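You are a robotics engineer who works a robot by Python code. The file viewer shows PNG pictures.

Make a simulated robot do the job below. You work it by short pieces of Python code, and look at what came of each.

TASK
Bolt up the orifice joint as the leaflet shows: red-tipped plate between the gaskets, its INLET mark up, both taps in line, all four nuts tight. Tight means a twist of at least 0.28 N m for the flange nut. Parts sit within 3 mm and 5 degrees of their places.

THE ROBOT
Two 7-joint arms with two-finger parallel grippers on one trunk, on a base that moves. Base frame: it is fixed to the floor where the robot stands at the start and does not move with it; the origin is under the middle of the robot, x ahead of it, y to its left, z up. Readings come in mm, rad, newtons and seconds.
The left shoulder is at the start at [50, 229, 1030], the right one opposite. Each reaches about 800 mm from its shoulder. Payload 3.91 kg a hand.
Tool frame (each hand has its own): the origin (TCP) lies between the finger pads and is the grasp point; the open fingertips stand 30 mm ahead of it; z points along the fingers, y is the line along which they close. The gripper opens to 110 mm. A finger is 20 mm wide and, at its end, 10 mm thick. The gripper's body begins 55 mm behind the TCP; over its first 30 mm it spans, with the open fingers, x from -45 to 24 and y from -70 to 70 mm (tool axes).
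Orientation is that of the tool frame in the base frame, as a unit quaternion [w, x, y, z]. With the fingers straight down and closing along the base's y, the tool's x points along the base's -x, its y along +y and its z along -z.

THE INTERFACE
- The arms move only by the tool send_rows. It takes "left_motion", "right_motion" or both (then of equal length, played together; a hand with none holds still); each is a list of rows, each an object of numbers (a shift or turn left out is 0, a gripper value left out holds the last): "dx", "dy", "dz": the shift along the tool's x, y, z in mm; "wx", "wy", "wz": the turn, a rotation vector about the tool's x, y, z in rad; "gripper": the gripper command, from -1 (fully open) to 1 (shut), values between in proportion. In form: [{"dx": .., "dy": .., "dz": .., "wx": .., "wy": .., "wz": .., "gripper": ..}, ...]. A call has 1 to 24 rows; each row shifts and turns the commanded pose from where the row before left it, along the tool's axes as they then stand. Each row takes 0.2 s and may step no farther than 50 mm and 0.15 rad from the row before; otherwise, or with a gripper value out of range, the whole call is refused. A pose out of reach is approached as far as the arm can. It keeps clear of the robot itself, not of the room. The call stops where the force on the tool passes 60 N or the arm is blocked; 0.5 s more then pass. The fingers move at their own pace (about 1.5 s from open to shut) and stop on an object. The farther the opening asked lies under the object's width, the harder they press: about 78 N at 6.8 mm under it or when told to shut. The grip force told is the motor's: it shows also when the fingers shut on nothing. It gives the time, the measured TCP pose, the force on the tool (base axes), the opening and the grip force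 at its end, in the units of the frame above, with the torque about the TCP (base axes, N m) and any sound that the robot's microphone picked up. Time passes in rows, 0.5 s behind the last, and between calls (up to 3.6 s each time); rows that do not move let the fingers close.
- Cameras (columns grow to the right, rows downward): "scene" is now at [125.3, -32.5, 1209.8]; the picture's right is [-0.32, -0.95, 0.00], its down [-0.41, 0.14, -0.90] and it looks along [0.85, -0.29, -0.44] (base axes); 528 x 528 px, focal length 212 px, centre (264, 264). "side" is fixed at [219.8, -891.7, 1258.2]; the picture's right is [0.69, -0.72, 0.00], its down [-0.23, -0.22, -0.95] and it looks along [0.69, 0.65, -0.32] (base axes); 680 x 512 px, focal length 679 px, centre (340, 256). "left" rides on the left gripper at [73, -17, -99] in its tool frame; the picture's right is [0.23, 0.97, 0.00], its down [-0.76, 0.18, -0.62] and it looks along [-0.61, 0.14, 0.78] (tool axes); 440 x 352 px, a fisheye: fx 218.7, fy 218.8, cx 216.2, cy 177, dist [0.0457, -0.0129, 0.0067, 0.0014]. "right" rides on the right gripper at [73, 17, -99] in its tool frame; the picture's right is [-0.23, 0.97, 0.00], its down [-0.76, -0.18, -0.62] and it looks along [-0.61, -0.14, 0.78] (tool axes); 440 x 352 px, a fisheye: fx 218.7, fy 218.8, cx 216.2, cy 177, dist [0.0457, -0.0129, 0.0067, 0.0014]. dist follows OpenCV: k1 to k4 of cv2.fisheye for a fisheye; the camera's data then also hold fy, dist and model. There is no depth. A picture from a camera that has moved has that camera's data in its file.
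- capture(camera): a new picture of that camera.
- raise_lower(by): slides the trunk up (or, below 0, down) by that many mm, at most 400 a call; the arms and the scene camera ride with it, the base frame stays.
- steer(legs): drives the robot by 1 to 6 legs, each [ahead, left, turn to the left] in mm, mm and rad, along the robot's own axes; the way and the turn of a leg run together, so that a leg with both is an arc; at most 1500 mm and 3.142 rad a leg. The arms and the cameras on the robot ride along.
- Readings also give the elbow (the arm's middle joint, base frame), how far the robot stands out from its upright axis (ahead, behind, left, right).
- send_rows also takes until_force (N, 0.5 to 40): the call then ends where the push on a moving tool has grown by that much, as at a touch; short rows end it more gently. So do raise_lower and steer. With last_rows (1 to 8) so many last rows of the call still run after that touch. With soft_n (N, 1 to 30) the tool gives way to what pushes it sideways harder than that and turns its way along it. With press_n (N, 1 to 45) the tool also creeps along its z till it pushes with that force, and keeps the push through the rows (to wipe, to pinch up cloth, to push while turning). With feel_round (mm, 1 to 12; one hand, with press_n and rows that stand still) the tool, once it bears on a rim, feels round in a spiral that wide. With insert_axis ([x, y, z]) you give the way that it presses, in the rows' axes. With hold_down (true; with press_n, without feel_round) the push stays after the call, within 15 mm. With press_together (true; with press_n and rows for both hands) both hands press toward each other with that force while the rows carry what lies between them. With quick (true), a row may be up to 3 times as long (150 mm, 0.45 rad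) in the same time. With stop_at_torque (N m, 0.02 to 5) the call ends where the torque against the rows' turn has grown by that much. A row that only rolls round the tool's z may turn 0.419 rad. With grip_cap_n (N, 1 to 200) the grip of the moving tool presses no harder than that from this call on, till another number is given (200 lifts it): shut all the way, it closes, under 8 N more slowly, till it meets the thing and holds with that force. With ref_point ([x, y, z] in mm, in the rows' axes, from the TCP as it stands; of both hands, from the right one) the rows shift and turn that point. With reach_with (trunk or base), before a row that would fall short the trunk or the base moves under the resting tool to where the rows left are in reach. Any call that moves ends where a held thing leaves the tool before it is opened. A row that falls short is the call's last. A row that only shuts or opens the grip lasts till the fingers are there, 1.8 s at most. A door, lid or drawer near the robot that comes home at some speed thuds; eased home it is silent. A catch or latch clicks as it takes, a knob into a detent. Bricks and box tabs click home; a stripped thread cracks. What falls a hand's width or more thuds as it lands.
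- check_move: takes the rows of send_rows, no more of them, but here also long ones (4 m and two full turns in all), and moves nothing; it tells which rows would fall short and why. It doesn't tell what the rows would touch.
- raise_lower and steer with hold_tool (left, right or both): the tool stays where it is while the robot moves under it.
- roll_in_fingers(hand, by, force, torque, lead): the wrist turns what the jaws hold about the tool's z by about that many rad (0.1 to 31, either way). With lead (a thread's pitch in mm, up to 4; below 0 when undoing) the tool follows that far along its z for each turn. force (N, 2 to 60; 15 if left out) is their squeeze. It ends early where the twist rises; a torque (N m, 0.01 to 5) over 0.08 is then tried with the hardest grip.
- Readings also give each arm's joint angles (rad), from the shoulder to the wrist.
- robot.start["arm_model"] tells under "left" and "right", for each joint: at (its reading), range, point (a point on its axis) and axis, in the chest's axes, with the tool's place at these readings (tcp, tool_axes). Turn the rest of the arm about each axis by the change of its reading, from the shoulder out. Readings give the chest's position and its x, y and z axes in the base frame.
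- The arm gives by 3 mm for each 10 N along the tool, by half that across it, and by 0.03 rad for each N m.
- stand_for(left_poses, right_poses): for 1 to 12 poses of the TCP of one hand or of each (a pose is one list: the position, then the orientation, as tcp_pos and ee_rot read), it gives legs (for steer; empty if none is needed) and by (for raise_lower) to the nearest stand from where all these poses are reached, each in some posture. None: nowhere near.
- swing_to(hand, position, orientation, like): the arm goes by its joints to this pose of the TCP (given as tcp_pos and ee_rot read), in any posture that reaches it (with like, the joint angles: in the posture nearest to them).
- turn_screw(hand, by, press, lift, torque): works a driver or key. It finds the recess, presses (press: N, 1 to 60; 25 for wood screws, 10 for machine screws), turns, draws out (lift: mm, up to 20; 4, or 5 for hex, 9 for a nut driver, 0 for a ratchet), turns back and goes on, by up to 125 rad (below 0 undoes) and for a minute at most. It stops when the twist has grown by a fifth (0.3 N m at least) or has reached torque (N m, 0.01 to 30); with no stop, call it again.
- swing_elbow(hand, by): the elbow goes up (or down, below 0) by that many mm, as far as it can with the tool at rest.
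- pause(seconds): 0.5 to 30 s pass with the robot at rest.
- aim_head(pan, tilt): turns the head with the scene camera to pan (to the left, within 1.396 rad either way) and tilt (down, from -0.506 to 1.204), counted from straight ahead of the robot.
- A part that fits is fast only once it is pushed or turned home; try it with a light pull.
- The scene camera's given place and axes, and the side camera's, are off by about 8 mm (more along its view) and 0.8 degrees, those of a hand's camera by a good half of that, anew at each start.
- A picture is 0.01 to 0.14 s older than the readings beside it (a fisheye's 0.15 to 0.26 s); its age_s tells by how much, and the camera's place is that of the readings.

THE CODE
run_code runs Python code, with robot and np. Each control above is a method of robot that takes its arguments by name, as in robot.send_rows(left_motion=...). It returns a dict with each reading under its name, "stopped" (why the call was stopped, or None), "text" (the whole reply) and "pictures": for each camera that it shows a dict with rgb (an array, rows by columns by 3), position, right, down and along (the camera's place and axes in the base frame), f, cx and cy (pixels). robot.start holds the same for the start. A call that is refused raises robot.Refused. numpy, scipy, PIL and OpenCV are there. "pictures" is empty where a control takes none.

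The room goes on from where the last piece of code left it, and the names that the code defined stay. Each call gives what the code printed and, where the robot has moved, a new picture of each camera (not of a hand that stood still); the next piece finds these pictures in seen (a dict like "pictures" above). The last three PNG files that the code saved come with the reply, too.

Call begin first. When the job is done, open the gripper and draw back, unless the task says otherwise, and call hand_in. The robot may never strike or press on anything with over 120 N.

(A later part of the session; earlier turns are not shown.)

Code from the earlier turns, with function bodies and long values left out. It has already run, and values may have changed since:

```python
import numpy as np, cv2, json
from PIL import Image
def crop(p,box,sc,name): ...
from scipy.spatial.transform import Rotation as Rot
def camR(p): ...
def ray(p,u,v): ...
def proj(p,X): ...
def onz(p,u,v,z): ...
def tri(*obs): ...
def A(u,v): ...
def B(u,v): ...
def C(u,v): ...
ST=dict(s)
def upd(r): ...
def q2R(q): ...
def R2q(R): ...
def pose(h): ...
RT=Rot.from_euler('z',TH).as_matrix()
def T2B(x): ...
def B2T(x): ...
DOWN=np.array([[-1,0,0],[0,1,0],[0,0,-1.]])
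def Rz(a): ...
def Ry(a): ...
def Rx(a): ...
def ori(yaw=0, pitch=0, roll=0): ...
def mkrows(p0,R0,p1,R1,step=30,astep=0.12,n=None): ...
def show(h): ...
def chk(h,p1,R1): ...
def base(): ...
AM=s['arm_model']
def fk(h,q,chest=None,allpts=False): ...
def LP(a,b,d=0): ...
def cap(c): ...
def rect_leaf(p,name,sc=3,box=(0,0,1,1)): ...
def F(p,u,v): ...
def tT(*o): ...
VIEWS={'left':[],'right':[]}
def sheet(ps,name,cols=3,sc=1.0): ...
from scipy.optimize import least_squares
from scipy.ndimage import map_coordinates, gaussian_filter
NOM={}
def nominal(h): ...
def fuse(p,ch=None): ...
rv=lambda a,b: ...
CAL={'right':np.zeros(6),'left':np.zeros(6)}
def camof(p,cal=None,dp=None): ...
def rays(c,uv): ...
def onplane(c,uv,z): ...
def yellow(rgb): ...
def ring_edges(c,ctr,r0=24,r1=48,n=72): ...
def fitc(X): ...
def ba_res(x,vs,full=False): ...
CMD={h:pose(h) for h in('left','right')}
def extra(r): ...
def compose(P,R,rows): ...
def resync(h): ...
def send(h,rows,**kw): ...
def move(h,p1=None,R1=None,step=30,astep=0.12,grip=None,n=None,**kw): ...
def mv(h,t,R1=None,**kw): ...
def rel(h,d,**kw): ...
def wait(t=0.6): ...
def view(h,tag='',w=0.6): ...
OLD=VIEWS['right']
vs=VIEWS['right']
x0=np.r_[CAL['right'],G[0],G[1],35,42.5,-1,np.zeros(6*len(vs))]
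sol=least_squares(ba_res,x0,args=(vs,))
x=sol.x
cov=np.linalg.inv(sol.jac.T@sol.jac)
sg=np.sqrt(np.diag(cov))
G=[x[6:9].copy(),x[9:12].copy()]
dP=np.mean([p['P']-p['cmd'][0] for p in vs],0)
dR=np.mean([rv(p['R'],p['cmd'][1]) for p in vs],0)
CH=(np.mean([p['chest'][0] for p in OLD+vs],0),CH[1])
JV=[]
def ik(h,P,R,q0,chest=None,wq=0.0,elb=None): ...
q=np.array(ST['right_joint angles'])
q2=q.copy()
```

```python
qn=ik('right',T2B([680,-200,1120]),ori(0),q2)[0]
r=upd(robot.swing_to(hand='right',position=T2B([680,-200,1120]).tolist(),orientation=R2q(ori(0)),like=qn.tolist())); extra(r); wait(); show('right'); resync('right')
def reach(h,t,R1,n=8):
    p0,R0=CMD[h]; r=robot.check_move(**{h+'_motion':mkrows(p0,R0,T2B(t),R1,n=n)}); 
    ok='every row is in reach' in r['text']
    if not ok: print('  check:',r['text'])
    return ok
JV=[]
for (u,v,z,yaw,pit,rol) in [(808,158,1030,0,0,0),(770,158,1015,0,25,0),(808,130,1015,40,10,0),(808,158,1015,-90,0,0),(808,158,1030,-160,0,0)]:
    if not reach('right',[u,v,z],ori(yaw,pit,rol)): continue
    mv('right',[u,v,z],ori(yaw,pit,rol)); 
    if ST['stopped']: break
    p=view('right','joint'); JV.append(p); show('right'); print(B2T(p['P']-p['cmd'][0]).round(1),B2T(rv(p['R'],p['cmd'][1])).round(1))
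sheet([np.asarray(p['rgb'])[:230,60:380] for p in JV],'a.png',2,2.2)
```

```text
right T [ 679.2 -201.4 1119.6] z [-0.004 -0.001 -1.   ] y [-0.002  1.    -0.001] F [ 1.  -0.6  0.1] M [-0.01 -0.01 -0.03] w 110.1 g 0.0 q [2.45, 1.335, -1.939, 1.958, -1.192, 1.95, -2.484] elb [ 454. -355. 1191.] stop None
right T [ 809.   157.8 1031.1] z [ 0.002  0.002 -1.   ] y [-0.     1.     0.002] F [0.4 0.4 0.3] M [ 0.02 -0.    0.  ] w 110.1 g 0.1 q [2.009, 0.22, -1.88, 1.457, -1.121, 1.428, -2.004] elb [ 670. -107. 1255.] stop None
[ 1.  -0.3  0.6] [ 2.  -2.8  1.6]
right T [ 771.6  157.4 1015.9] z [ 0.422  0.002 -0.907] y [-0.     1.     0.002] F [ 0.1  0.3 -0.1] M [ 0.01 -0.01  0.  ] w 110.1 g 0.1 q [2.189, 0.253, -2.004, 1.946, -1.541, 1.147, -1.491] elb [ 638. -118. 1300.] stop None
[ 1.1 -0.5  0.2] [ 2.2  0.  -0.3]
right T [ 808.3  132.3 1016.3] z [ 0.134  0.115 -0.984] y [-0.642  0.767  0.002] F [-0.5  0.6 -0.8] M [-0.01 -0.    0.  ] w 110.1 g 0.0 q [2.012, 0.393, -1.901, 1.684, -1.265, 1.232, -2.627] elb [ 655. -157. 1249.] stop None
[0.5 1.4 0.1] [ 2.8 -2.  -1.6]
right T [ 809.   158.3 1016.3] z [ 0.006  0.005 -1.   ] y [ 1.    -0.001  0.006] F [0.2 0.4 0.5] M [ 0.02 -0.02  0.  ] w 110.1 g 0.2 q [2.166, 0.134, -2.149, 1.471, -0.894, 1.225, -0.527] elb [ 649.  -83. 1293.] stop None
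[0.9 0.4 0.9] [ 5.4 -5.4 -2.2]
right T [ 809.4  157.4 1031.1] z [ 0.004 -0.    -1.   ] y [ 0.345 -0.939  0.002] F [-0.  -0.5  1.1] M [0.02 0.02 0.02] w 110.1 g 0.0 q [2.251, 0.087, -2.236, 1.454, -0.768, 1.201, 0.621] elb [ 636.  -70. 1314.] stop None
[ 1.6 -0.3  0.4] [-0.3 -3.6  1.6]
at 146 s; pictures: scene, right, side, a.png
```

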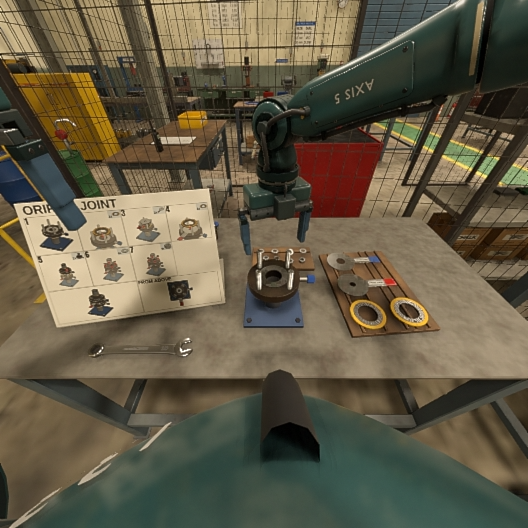

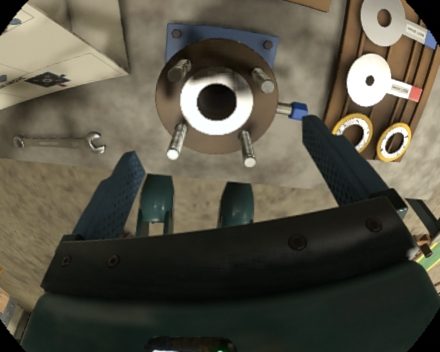

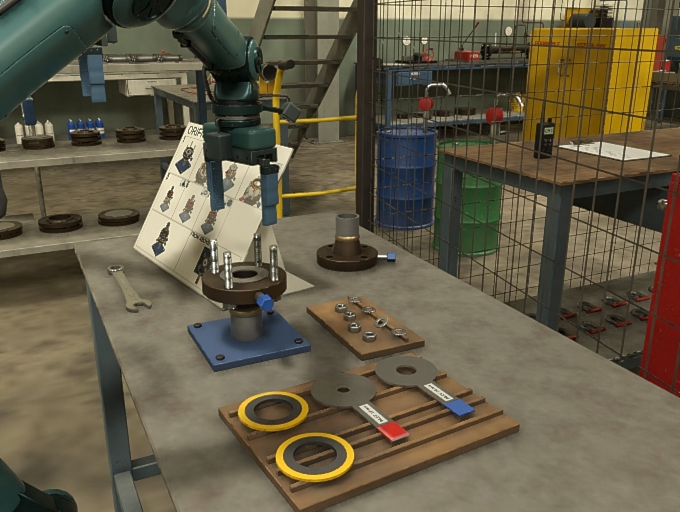

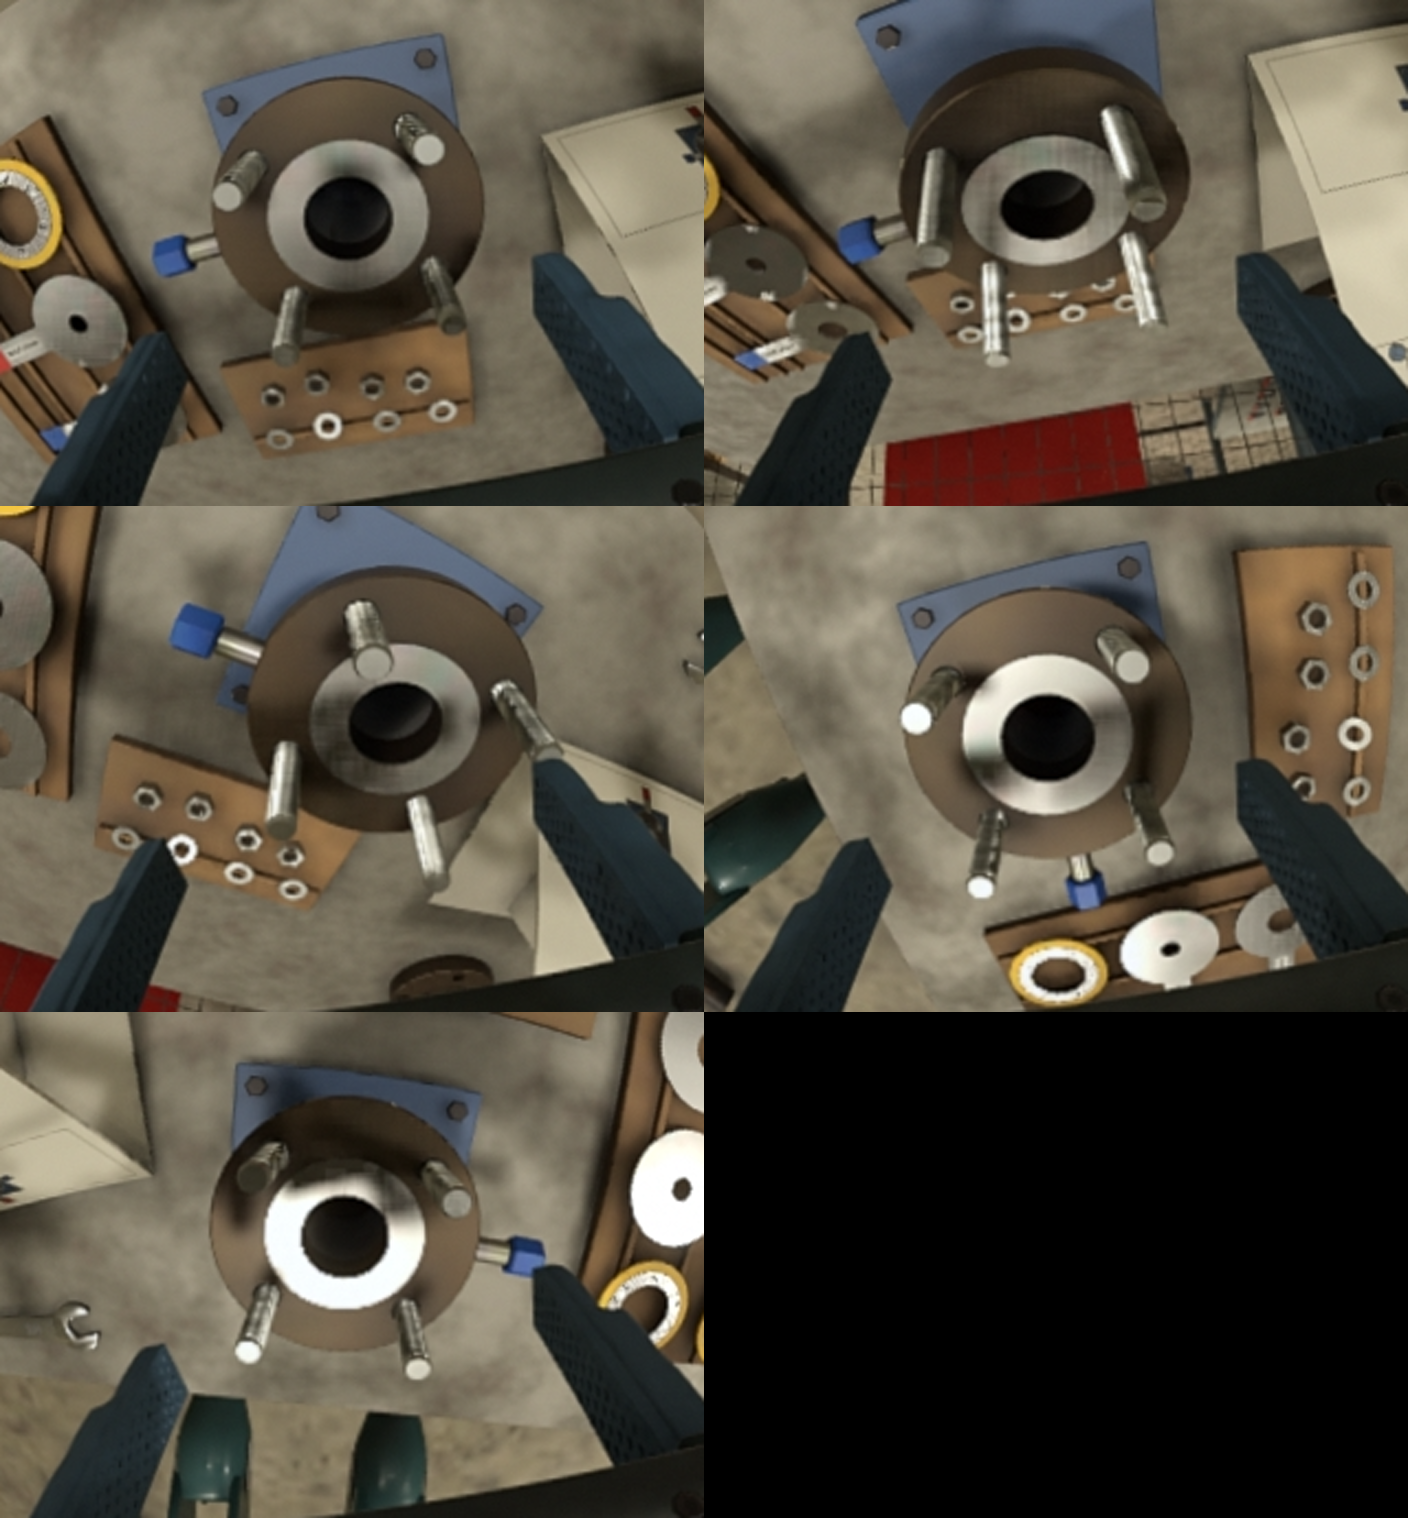

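```python
def shp(i,X,Y,views=None): 
    views=views or JV
    return (camof(views[i]),60+((X%704)+0.5)/2.2-0.5,((Y%506)+0.5)/2.2-0.5)
studs=dict(FL=[(0,428,150),(1,1149,203),(3,916,718),(4,247,1351)],FR=[(0,227,195),(1,933,253),(2,373,660),(3,981,887),(4,418,1367)],BR=[(0,285,356),(1,996,359),(2,280,828),(3,1159,852),(4,457,1203)],BL=[(0,453,324),(1,1156,319),(2,436,882),(3,1132,665),(4,256,1176)])
STUD={}
for k,v in studs.items():
    X,e=tri(*[shp(*a) for a in v]); STUD[k]=B2T(X); print(k,B2T(X).round(2),e)
print(np.mean(list(STUD.values()),0))
def gray(c): return np.asarray(c['rgb']).astype(float).mean(2)
def circ_edges(c,ctr,r,sign,win=2.5,n=72,thr=6,img=None,arc=None):
    I=gray(c) if img is None else img; rs=np.arange(r-win,r+win,0.1); out=[]
    for a in (np.linspace(0,2*np.pi,n,endpoint=False) if arc is None else arc):
        X=ctr+np.outer(rs,[np.cos(a),np.sin(a),0]); uv=proj(c,X)
        if uv.min()<2 or uv[:,0].max()>I.shape[1]-3 or uv[:,1].max()>I.shape[0]-3: continue
        y=map_coordinates(I,[uv[:,1],uv[:,0]],order=1); g=np.gradient(gaussian_filter(y,5))*10
        g=np.abs(g) if sign==0 else g*sign
        k=np.argmax(g)
        if g[k]>thr and 3<k<len(rs)-4: out.append(uv[k])
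    return np.array(out).reshape(-1,2)
def fit_circle(cams,ctrT,r,sign,win=2.5,fixz=False,fixr=False,it=3,imgf=None,thr=6,verbose=True):
    x=np.r_[T2B(ctrT),r]
    for k in range(it):
        E=[circ_edges(c,x[:3],x[3],sign,win if k<it-1 else min(win,2.0),img=None if imgf is None else imgf(c),thr=thr) for c in cams]
        z0,r0=x[2],x[3]
        def f(y):
            e=[np.linalg.norm(onplane(c,uv,y[2])[:,:2]-y[:2],axis=1)-y[3] for c,uv in zip(cams,E) if len(uv)]
            return np.concatenate(e+[[(y[2]-z0)*(100 if fixz else 0.01),(y[3]-r0)*(100 if fixr else 0.01)]])
        so=least_squares(f,x,loss='soft_l1',f_scale=0.3); x=so.x
    if verbose: print('circle',B2T(x[:3]).round(2),'r',x[3].round(2),'n',[len(e) for e in E],'mad',np.median(np.abs(so.fun)).round(2))
    return B2T(x[:3]),x[3]
cams=[camof(p) for p in JV]
c0=np.mean(list(STUD.values()),0)
fit_circle(cams,[c0[0],c0[1],910],20,1,win=4)
fit_circle(cams,[c0[0],c0[1],910],36,-1,win=4)
def ortho(c,ctrT,half,z=None,ppm=6,grid=10,marks=(),circles=()):
    z=ctrT[2] if z is None else z
    hu,hv=(half,half) if np.isscalar(half) else half
    us=ctrT[0]+hu-(np.arange(int(2*hu*ppm)))/ppm; vs_=ctrT[1]+hv-(np.arange(int(2*hv*ppm)))/ppm
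    V,U=np.meshgrid(vs_,us); uv=proj(c,T2B(np.stack([U,V,np.full_like(U,z)],-1))).astype(np.float32)
    im=cv2.remap(np.asarray(c['rgb']).astype(np.uint8),uv[...,0],uv[...,1],cv2.INTER_CUBIC).copy()
    px=lambda u,v:(int(round((vs_[0]-v)*ppm)),int(round((us[0]-u)*ppm)))
    if grid:
        for g in np.arange(np.ceil(us[-1]/grid)*grid,us[0],grid):
            y=px(g,0)[1]; cv2.line(im,(0,y),(8,y),(0,255,255),1); cv2.putText(im,str(int(g)),(10,y+4),0,0.35,(0,255,255),1)
        for g in np.arange(np.ceil(vs_[-1]/grid)*grid,vs_[0],grid):
            x_=px(0,g)[0]; cv2.line(im,(x_,0),(x_,8),(0,255,255),1); cv2.putText(im,str(int(g)),(x_-12,20),0,0.35,(0,255,255),1)
    for m in marks: cv2.drawMarker(im,px(m[0],m[1]),(255,0,0),cv2.MARKER_CROSS,9,1)
    for m in circles:
        x_,y_=(vs_[0]-m[1])*ppm,(us[0]-m[0])*ppm
        for a in np.linspace(0,2*np.pi,36,endpoint=False): cv2.circle(im,(int(round(x_+m[2]*ppm*np.cos(a))),int(round(y_+m[2]*ppm*np.sin(a)))),1,(255,0,255),-1)
    return im
sheet([ortho(c,c0,55,ppm=4,circles=[(s_[0],s_[1],6) for s_ in STUD.values()]) for c in cams],'a.png',3)
```

```text
FL [773.3  193.45 960.3 ] [0.8, 0.6, 0.2, 0.3]
FR [773.39 123.76 960.15] [0.2, 0.2, 0.8, 0.2, 0.5]
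BR [842.74 124.02 960.62] [0.4, 0.5, 0.5, 0.4, 0.4]
BL [843.12 193.68 957.87] [1.3, 1.9, 0.9, 0.4, 1.2]
[808.139 158.725 959.734]
circle [808.12 158.73 911.95] r 19.93 n [72, 72, 72, 72, 72] mad 0.2
circle [808.14 158.76 912.13] r 36.35 n [72, 66, 72, 71, 66] mad 0.21
at 146 s; pictures: a.png
```

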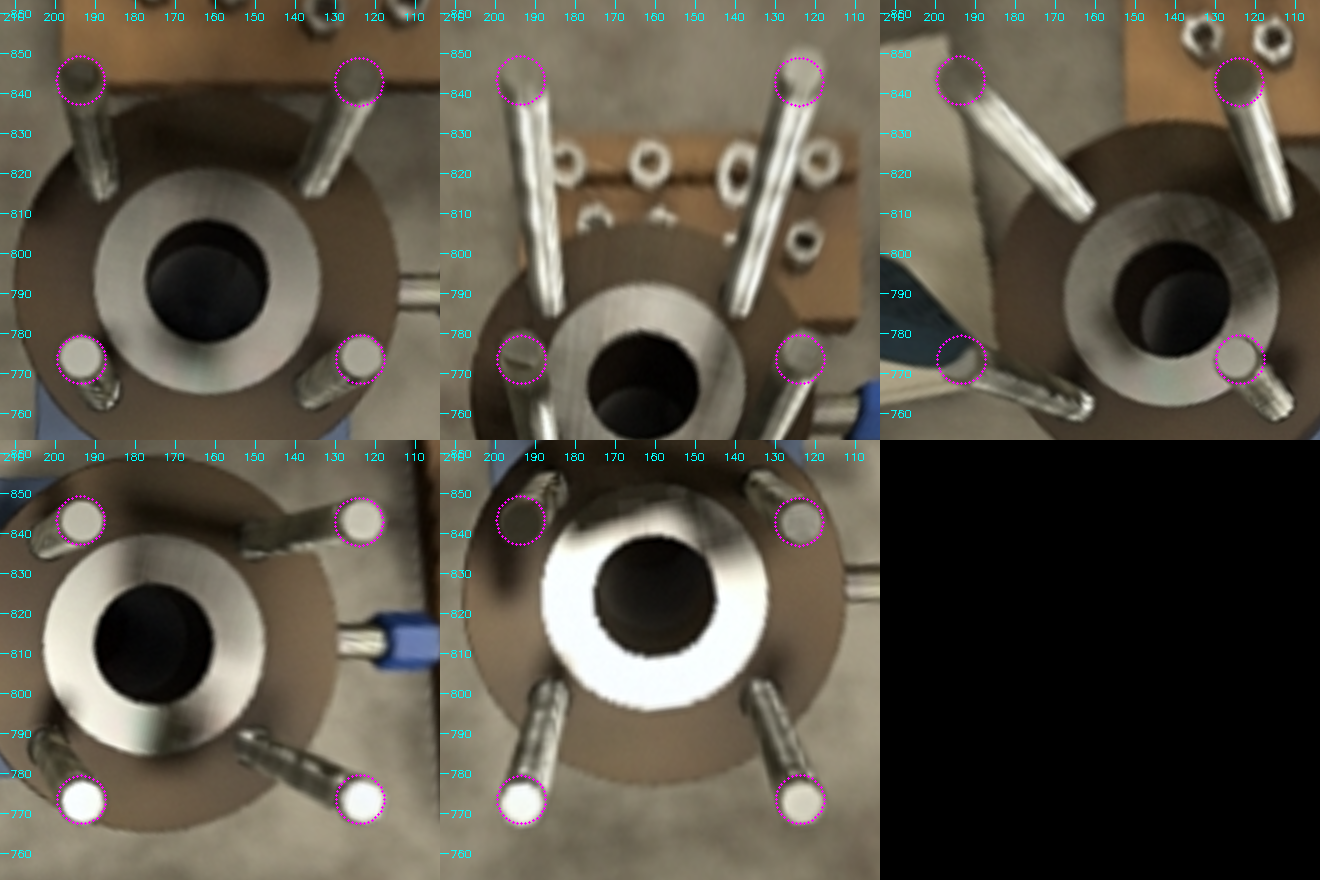

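```python
JC=np.array([808.13,158.74]); ZF=912.05; ZS=960.2
SXY={k:JC+34.79*np.array(v) for k,v in dict(FL=(-1,1),FR=(-1,-1),BR=(1,-1),BL=(1,1)).items()}
mv('right',[808,0,1030],ori(-90,0))
BV=[]
for (u,v,z,yaw,pit,rol) in [(850,-130,930,-90,-10,0),(870,-130,900,0,0,0),(850,-130,900,-170,0,0)]:
    if not reach('right',[u,v,z],ori(yaw,pit,rol)): continue
    mv('right',[u,v,z],ori(yaw,pit,rol)); 
    if ST['stopped']: break
    p=view('right','board'); BV.append(p); print(B2T(p['P']-p['cmd'][0]).round(1),B2T(rv(p['R'],p['cmd'][1])).round(1))
Image.fromarray(ortho(camof(BV[0]),[840,-130,820],(150,130),ppm=4)).save('a.png')
Image.fromarray(ortho(camof(BV[1]),[840,-130,820],(150,130),ppm=4)).save('b.png')
a=np.asarray(BV[1]['rgb']).astype(np.uint8)
Image.fromarray(np.hstack([cv2.resize(a[135:215,95:165],None,fx=9,fy=9,interpolation=cv2.INTER_CUBIC),cv2.resize(a[100:180,290:360],None,fx=9,fy=9,interpolation=cv2.INTER_CUBIC)])).save('c.png')
```

```text
[-0.2  0.5  1.1] [ 0.6 -1.2 -2.1]
[0.7 0.2 1.6] [-0.9 -3.4 -6.3]
[1.3 0.1 1.5] [ 3.4  0.1 -4. ]
at 161 s; pictures: scene, right, side, a.png, b.png, c.png
```

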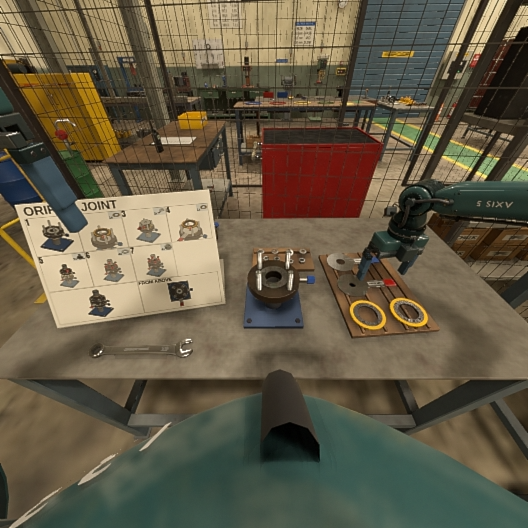

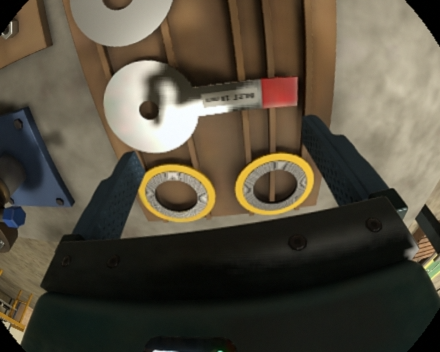

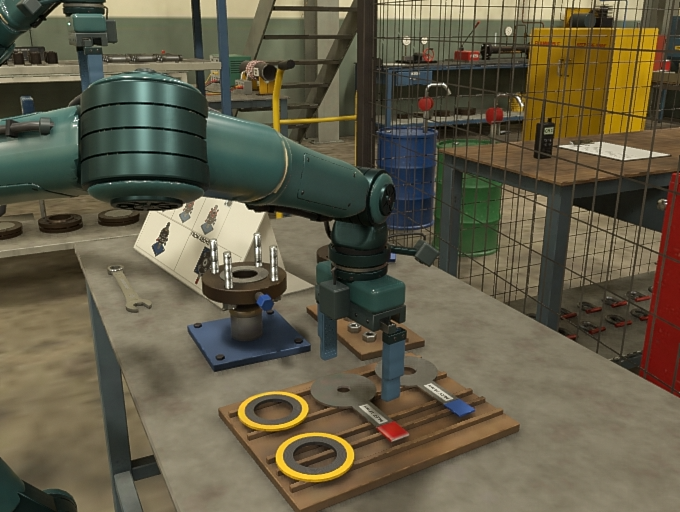

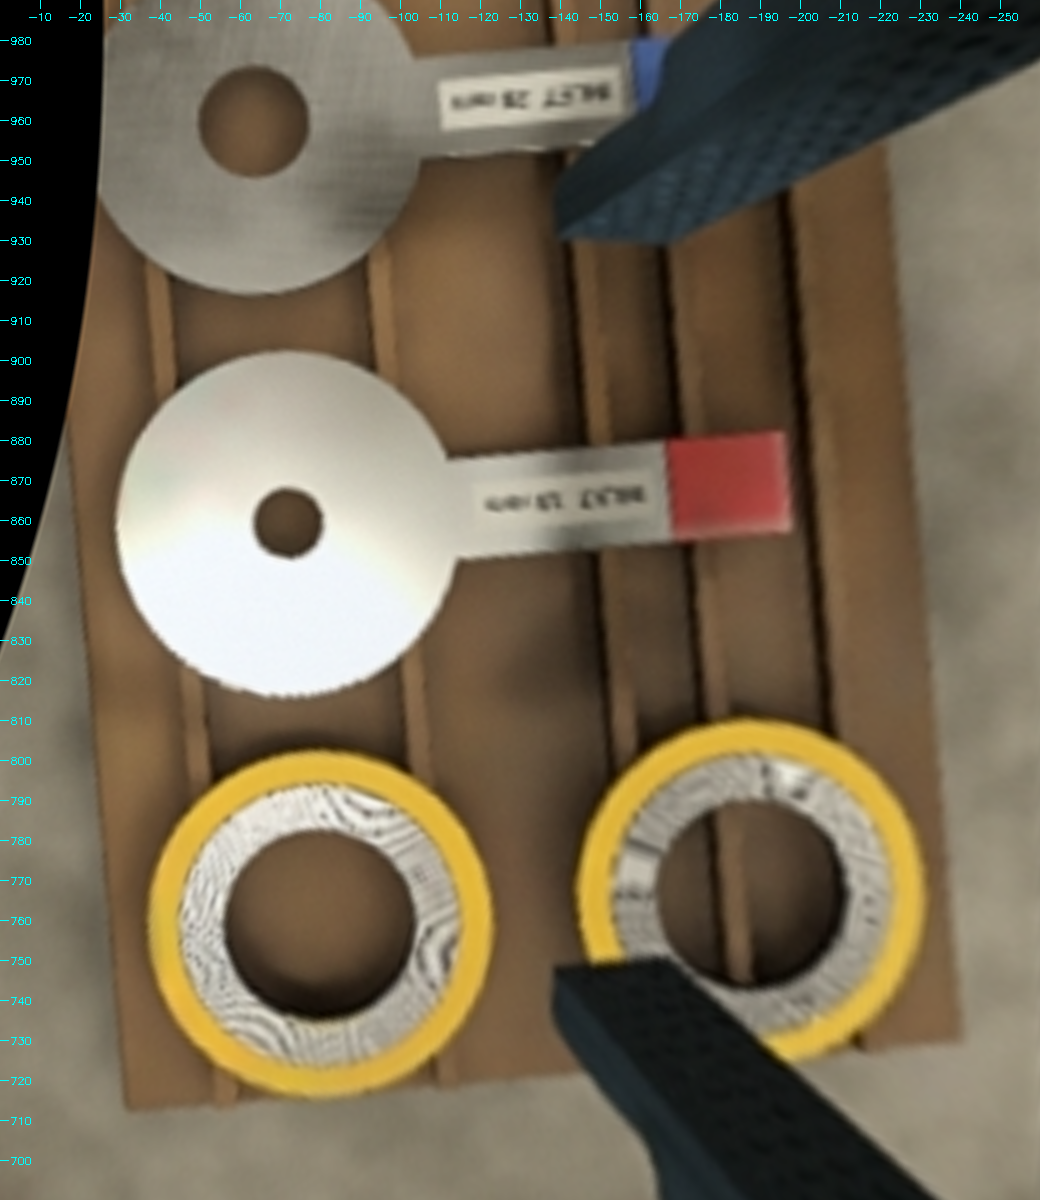

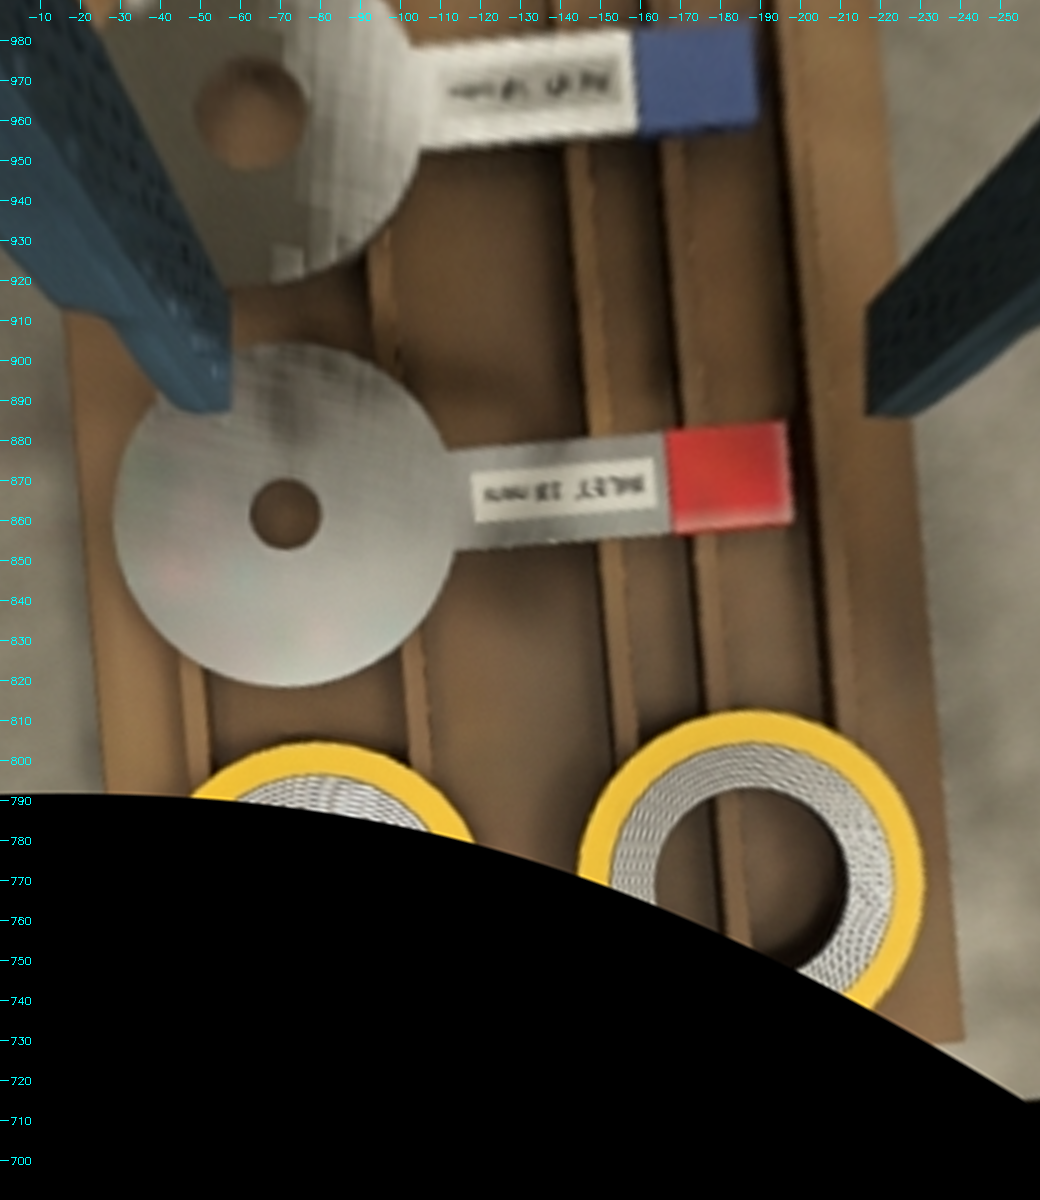

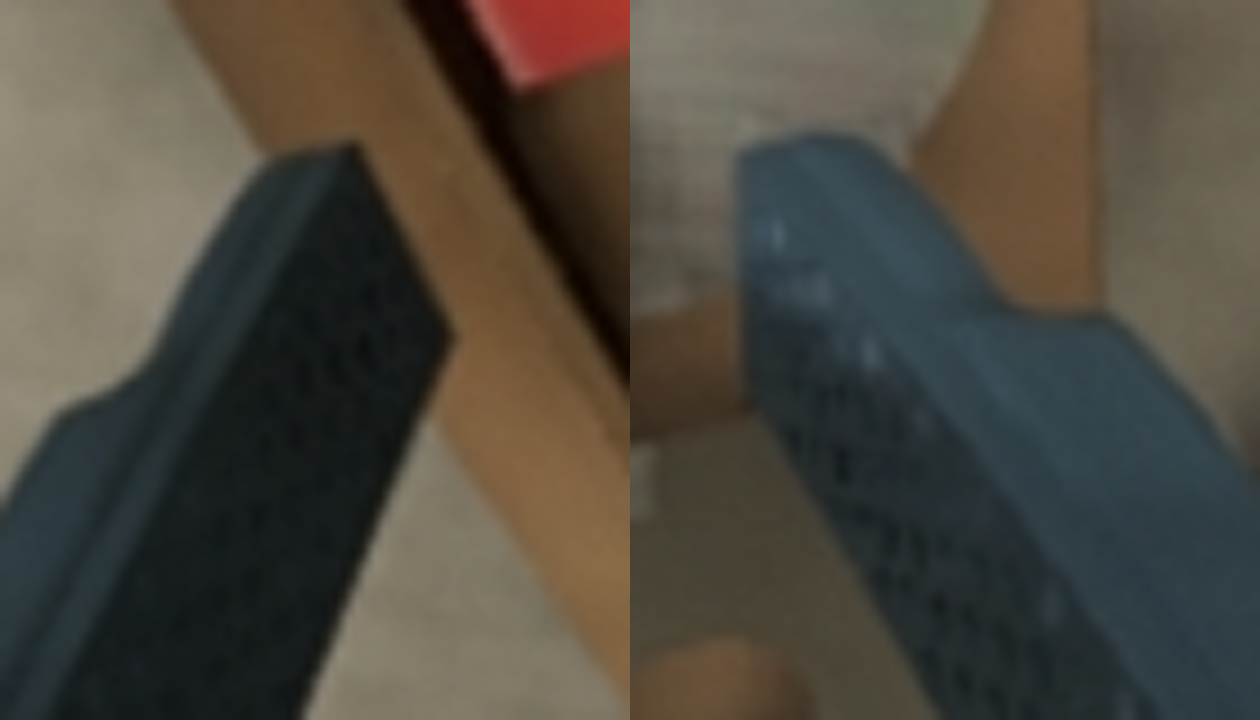

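```python
def toolcam(h,rgb=None):
    p=dict(VIEWS[h][-1]); p['P']=np.zeros(3); p['R']=np.eye(3)
    if rgb is not None: p['rgb']=rgb
    return camof(p)
tc=toolcam('right')
for uv,y in [((134.2,150.5),-55),((145.2,171.9),-55),((301.4,116.9),55),((302.6,142.8),55)]:
    d=rays(tc,np.array(uv))[0]; o=tc['position']; print(o+d*(y-o[1])/d[1], o+d*(30-o[2])/d[2])
cams=[camof(p) for p in BV]
PC,pr=fit_circle(cams,[860,-72,822],42.5,-1,win=3)
fit_circle(cams,[860,-72,822],8.8,1,win=3)
cams2=[camof(p) for p in VIEWS['right'] if p['tag']=='cal']
fit_circle(cams+cams2,[860,-72,822],8.8,1,win=3)
for g in G: 
    fit_circle(cams2,B2T(g),42.3,-1,win=2,imgf=lambda c:yellow(c['rgb']))
Image.fromarray(np.vstack([ortho(c,[865,-130,PC[2]],(30,85),ppm=7) for c in cams])).save('a.png')
```

```text
[  9.756 -55.     28.387] [  8.977 -55.947  30.   ]
[ -9.047 -55.     28.7  ] [ -9.875 -55.761  30.   ]
[ 9.858 55.    27.473] [ 8.63  55.814 30.   ]
[-7.984 55.    26.229] [-10.4    56.227  30.   ]
circle [860.5  -71.91 822.24] r 42.55 n [66, 61, 65] mad 0.3
circle [860.64 -71.85 822.06] r 8.79 n [72, 72, 68] mad 0.21
circle [860.37 -71.45 821.27] r 8.79 n [72, 72, 68, 72, 10, 20, 61, 17, 72, 48, 72, 72, 23, 0, 72, 72, 72, 72, 0] mad 0.37
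circle [761.25 -79.57 822.21] r 42.57 n [72, 57, 72, 61, 64, 72, 72, 59, 72, 47, 72, 68, 72, 65, 72, 72] mad 0.3
circle [ 768.9  -185.83  822.43] r 42.6 n [58, 72, 62, 72, 63, 72, 72, 72, 55, 72, 64, 66, 72, 61, 72, 72] mad 0.3
at 161 s; pictures: a.png
```

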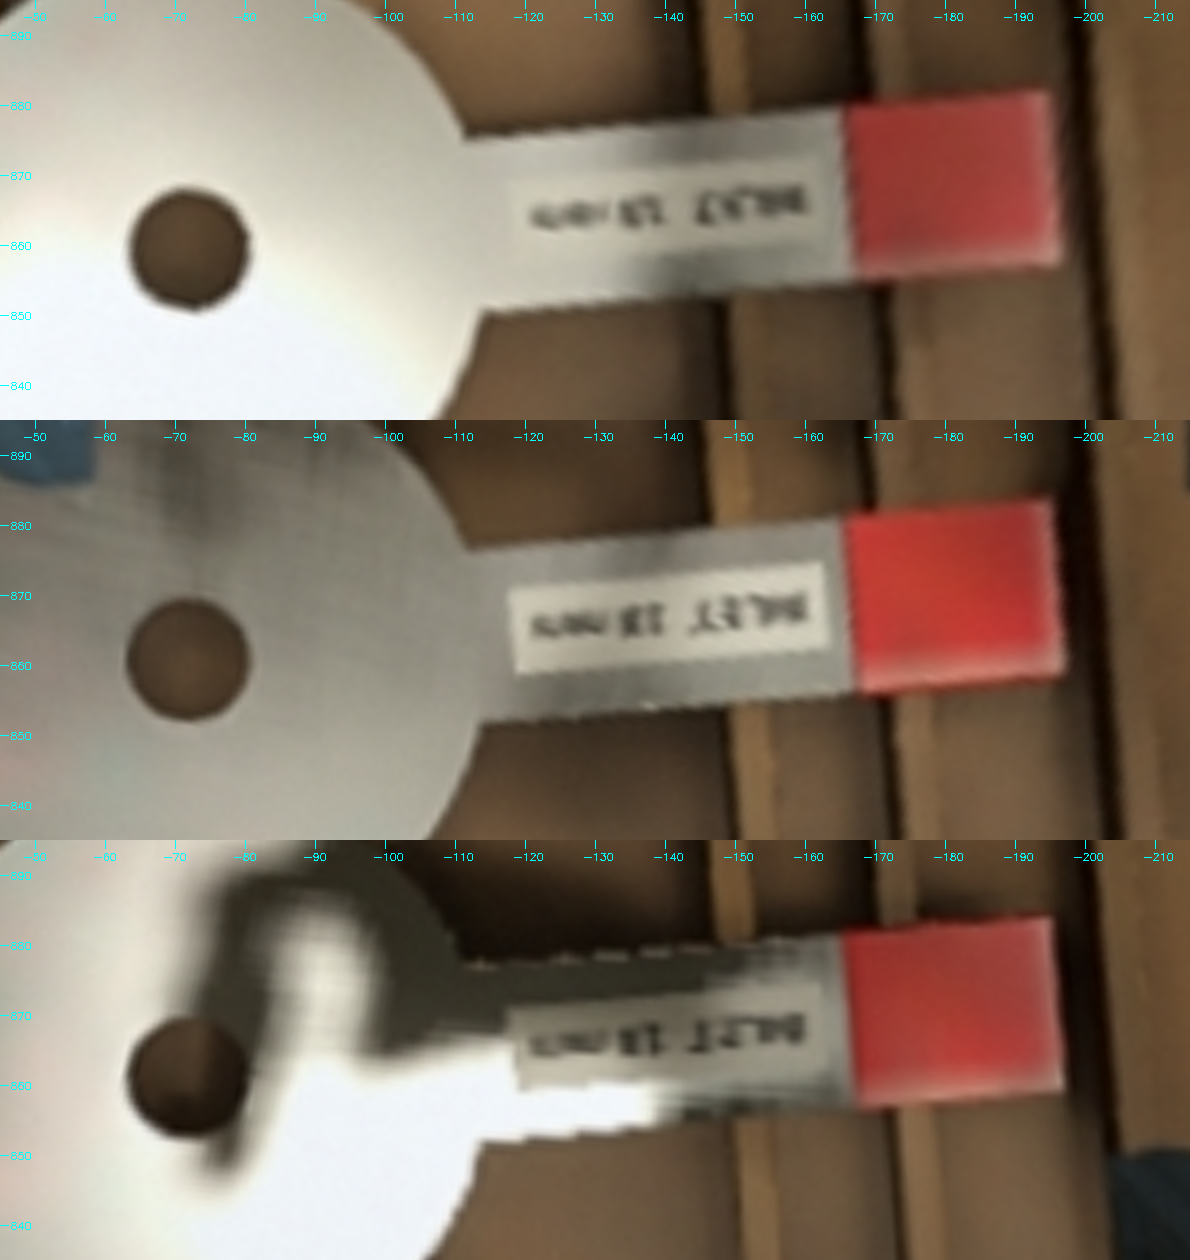

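```python
NB={'left':1,'right':1}
_resync=resync
def resync(h): _resync(h); NB[h]=1
def bias(h,P,R):
    g=max(1/(NB[h]+1),0.15); NB[h]+=1
    CMD[h]=(CMD[h][0]+g*(P-CMD[h][0]),Rot.from_rotvec(g*rv(R,CMD[h][1])/1000).as_matrix()@CMD[h][1])
def view(h,tag='',w=0.6,free=True):
    if w: wait(w)
    p=dict(cap(h)); p['tcp']=pose(h); p['q']=list(ST[h+'_joint angles']); p['chest']=(np.array(ST['chest position']),np.array(ST['chest axes']).T); p['tag']=tag; p['hand']=h; p['width']=ST[h+'_width']; p['cmd']=CMD[h]
    if h in NOM:
        fuse(p,CH if np.linalg.norm(CH[0]-p['chest'][0])<2.5 else None); p['Pf']=p['P'].copy()
        if free and np.linalg.norm(p['P']-CMD[h][0])<3:
            bias(h,p['P'],p['R']); p['P']=0.5*(p['P']+CMD[h][0])
    VIEWS[h].append(p); return p
CMD['right']=(CMD['right'][0]+T2B([0.8,0.2,0.85]),Rot.from_rotvec(T2B([2,-2.3,-1.5])/1000).as_matrix()@CMD['right'][1]); NB['right']=6
def g4(w): return float(np.clip(1-w/55,-1,1))
def grip(h,w,**kw):
    r=send(h,[{'gripper':g4(w)}],**kw); return r
def force(h,t=1.0):
    r=wait(t); return B2T(r[h+'_mean force'])
mv('right',[830,-100,1030],ori(-90,0))
mv('right',[*JC,1010],ori(0,0),grip=g4(50))
p=view('right'); show('right')
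mv('right',[*JC,946],step=15)
p=view('right'); show('right'); print(B2T(p['Pf']-p['cmd'][0]))
for z in np.arange(944,937,-0.7):
    mv('right',[*JC,z]); f=force('right'); print(round(z,1),f.round(2),B2T(pose('right')[0]).round(1),B2T(ST['right_wrist_torque']).round(2))
    if f[2]>5: break
mv('right',[*JC,960])
```

```text
right T [ 808.6  158.3 1011.3] z [ 0.004 -0.001 -1.   ] y [ 0.004  1.    -0.001] F [ 0.5  0.5 -0.6] M [ 0.01 -0.01  0.02] w 49.8 g 0.1 q [1.888, 0.239, -1.772, 1.473, -1.255, 1.485, -1.948] elb [ 679. -114. 1219.] stop None
right T [809.3 157.3 946.3] z [ 0.004 -0.001 -1.   ] y [ 0.004  1.    -0.001] F [-0.4  0.1  0.2] M [ 0.   -0.01  0.03] w 49.8 g 0.0 q [1.784, 0.237, -1.831, 1.503, -1.351, 1.381, -1.92] elb [ 686. -113. 1189.] stop None
[ 0.466 -0.249  0.245]
944.0 [-0.07 -0.01  0.11] [808.5 158.3 944.9] [ 0.02 -0.02  0.  ]
943.3 [ 0.11 -0.07 -0.07] [808.5 158.2 945. ] [-0.01  0.01 -0.02]
942.6 [ 0.06 -0.15 -0.04] [808.4 158.1 943.2] [0.01 0.01 0.03]
941.9 [ 0.16 -0.23  0.06] [807.5 158.6 941. ] [ 0.04  0.01 -0.02]
941.2 [ 0.22  0.2  -0.42] [808.6 159.5 943. ] [0.01 0.01 0.  ]
940.5 [ 0.03 -0.6   2.19] [808.7 159.4 942.9] [ 0.05  0.03 -0.01]
939.8 [ 0.48 -0.16  2.32] [808.7 159.4 942.9] [ 0.09  0.04 -0.02]
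939.1 [ 0.34 -0.29  4.52] [808.7 159.4 942.9] [0.04 0.08 0.  ]
938.4 [ 0.21 -0.77  6.29] [808.7 159.4 942.9] [0.02 0.02 0.  ]
at 183 s; pictures: scene, right, side
```

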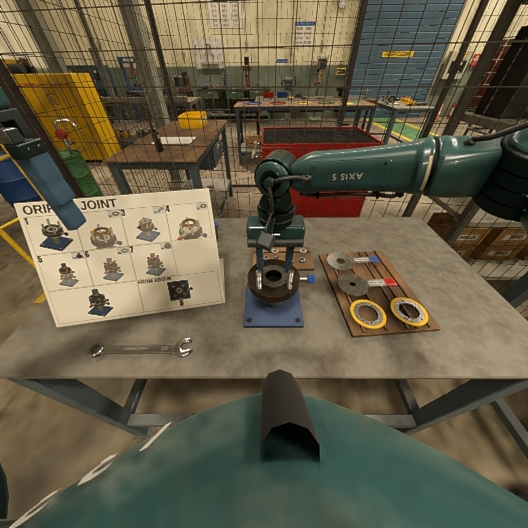

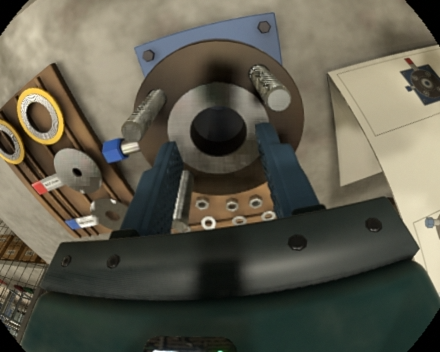

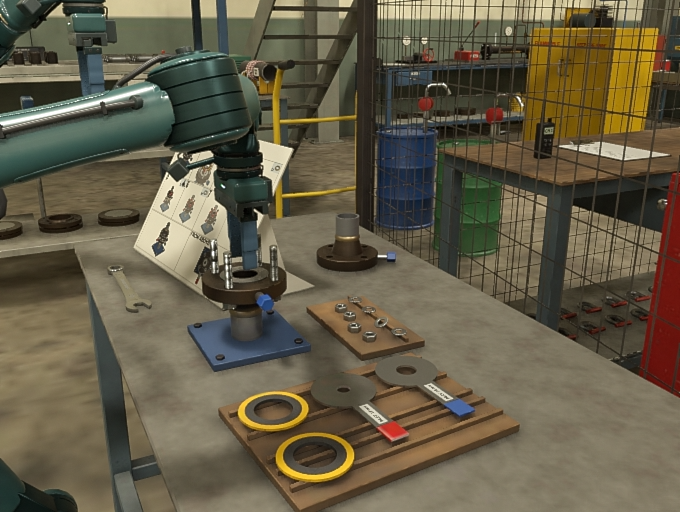

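```python
TIP=29.0
mv('right',[*JC,1020])
g1=B2T(G[0]); g2=B2T(G[1])
mv('right',[g1[0],g1[1],1020],ori(0),grip=g4(96))
mv('right',[g1[0],g1[1],865])
p=view('right'); show('right'); print(B2T(p['Pf']-p['cmd'][0]))
fit_circle([camof(p)],[g1[0],g1[1],823.05],34.6,1,win=2,fixz=True,imgf=lambda c:yellow(c['rgb']))
mv('right',[g1[0],g1[1],817.8+TIP],step=5,until_force=4)
p=view('right'); show('right'); print(B2T(p['Pf']-p['cmd'][0]))
fit_circle([camof(p)],[g1[0],g1[1],823.05],34.6,1,win=2,fixz=True,imgf=lambda c:yellow(c['rgb']))
def sidecrop(box,sc,name):
    p=cap('side'); crop(p,box,sc,name); return p
sidecrop((210,340,370,490),6,'a.png')
```

```text
right T [760.7 -78.5 865.3] z [-0.002 -0.002 -1.   ] y [ 0.004  1.    -0.002] F [-0.2  0.2  0.2] M [-0.01  0.03  0.  ] w 96.0 g 0.1 q [1.735, 0.955, -2.004, 1.929, -1.587, 1.26, -2.182] elb [ 579. -298. 1149.] stop None
[-1.386  0.905  0.738]
circle [761.22 -79.76 823.05] r 34.65 n [72] mad 0.0
right T [760.9 -79.  848.1] z [-0.002 -0.002 -1.   ] y [ 0.004  1.    -0.002] F [-0.6 -0.7 -1.1] M [-0.01  0.03  0.  ] w 96.0 g 0.1 q [1.695, 0.941, -2.014, 1.908, -1.616, 1.225, -2.178] elb [ 583. -299. 1141.] stop None
[-0.522  1.223  1.067]
circle [760.86 -79.4  823.05] r 34.76 n [72] mad 0.01
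at 190 s; pictures: scene, right, side, a.png
```

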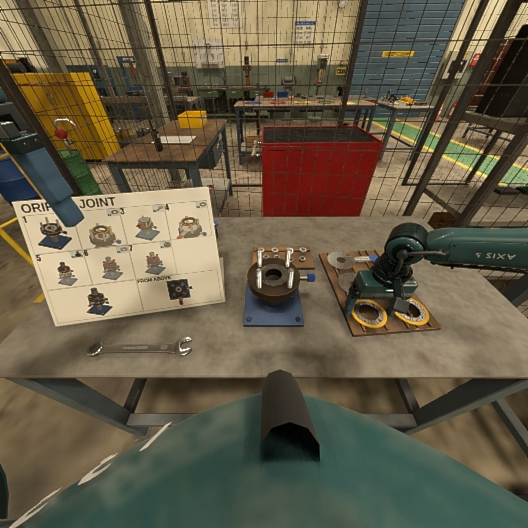

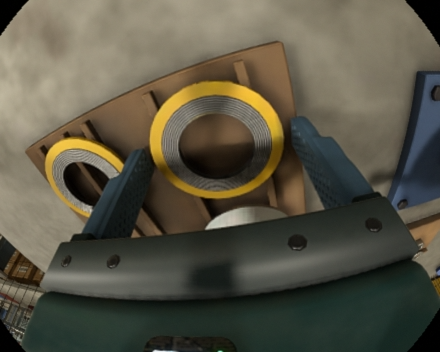

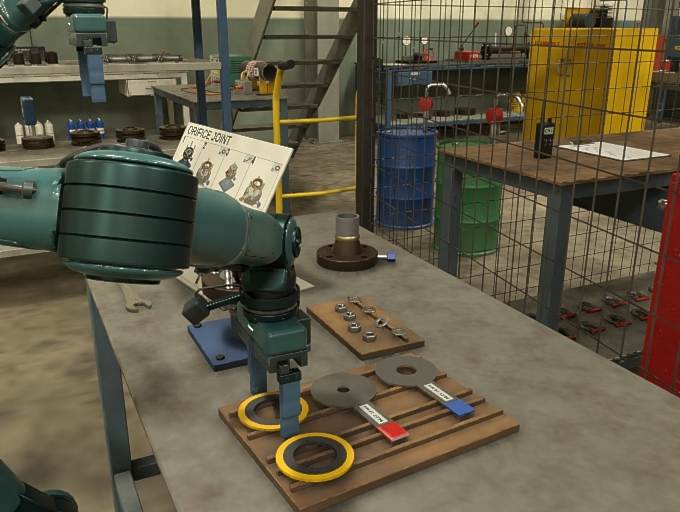

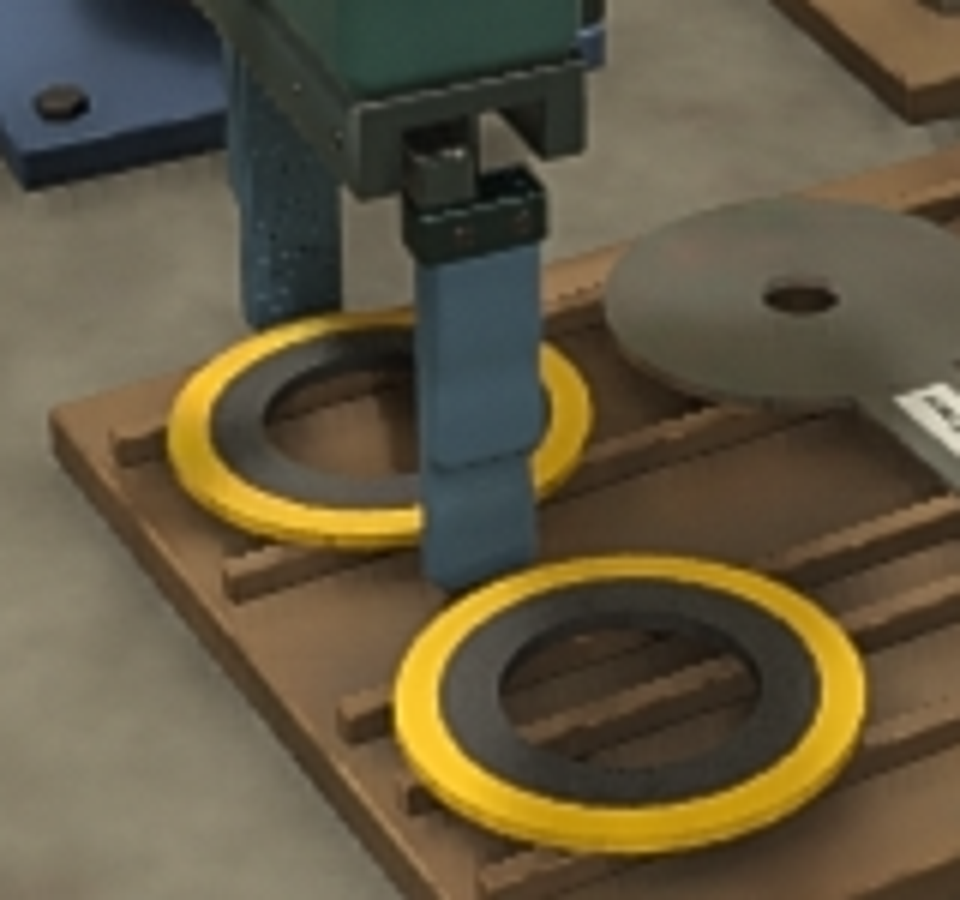

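```python
mv('right',[g1[0],g1[1],817.6+TIP])
grip('right',0,grip_cap_n=20); wait(); show('right')
def inhand(p,ctr,r,sign,imgf=None,win=3,fixr=True,tilt=False):
    # circle in the tool frame (plane normal to tool z)
    q=dict(p); q['P']=np.zeros(3); q['R']=RT@DOWN; c=camof(q)
    X,rr=fit_circle([c],DOWN@np.array(ctr,float),r,sign,win=win,fixr=fixr,fixz=not fixr,imgf=imgf,verbose=False)
    return DOWN@X,rr
yl=lambda c:yellow(c['rgb'])
p=view('right',free=False); print(inhand(p,[0,0,24],34.65,1,yl))
rel('right',[0,0,30],step=10)
p=view('right'); print(inhand(p,[0,0,24],34.65,1,yl)); show('right'); print(force('right'))
sidecrop((210,320,370,470),6,'a.png')
```

```text
right T [761.9 -79.7 846.8] z [-0.002 -0.    -1.   ] y [ 0.004  1.    -0.   ] F [-0.6  0.1 -0.4] M [ 0.04 -0.01  0.02] w 83.8 g 19.8 q [1.693, 0.944, -2.014, 1.906, -1.618, 1.223, -2.182] elb [ 580. -299. 1138.] stop None
(array([ 0.383,  0.101, 23.101]), np.float64(34.64999602228414))
(array([ 0.401,  0.111, 23.077]), np.float64(34.649996383906384))
right T [760.9 -79.2 876.7] z [-0.002 -0.002 -1.   ] y [ 0.004  1.    -0.002] F [-0.3  0.4 -0.5] M [-0.01 -0.01  0.01] w 83.8 g 19.8 q [1.745, 0.962, -1.979, 1.932, -1.571, 1.292, -2.187] elb [ 578. -303. 1152.] stop None
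[ 0.211  0.035 -0.65 ]
at 196 s; pictures: scene, right, side, a.png
```

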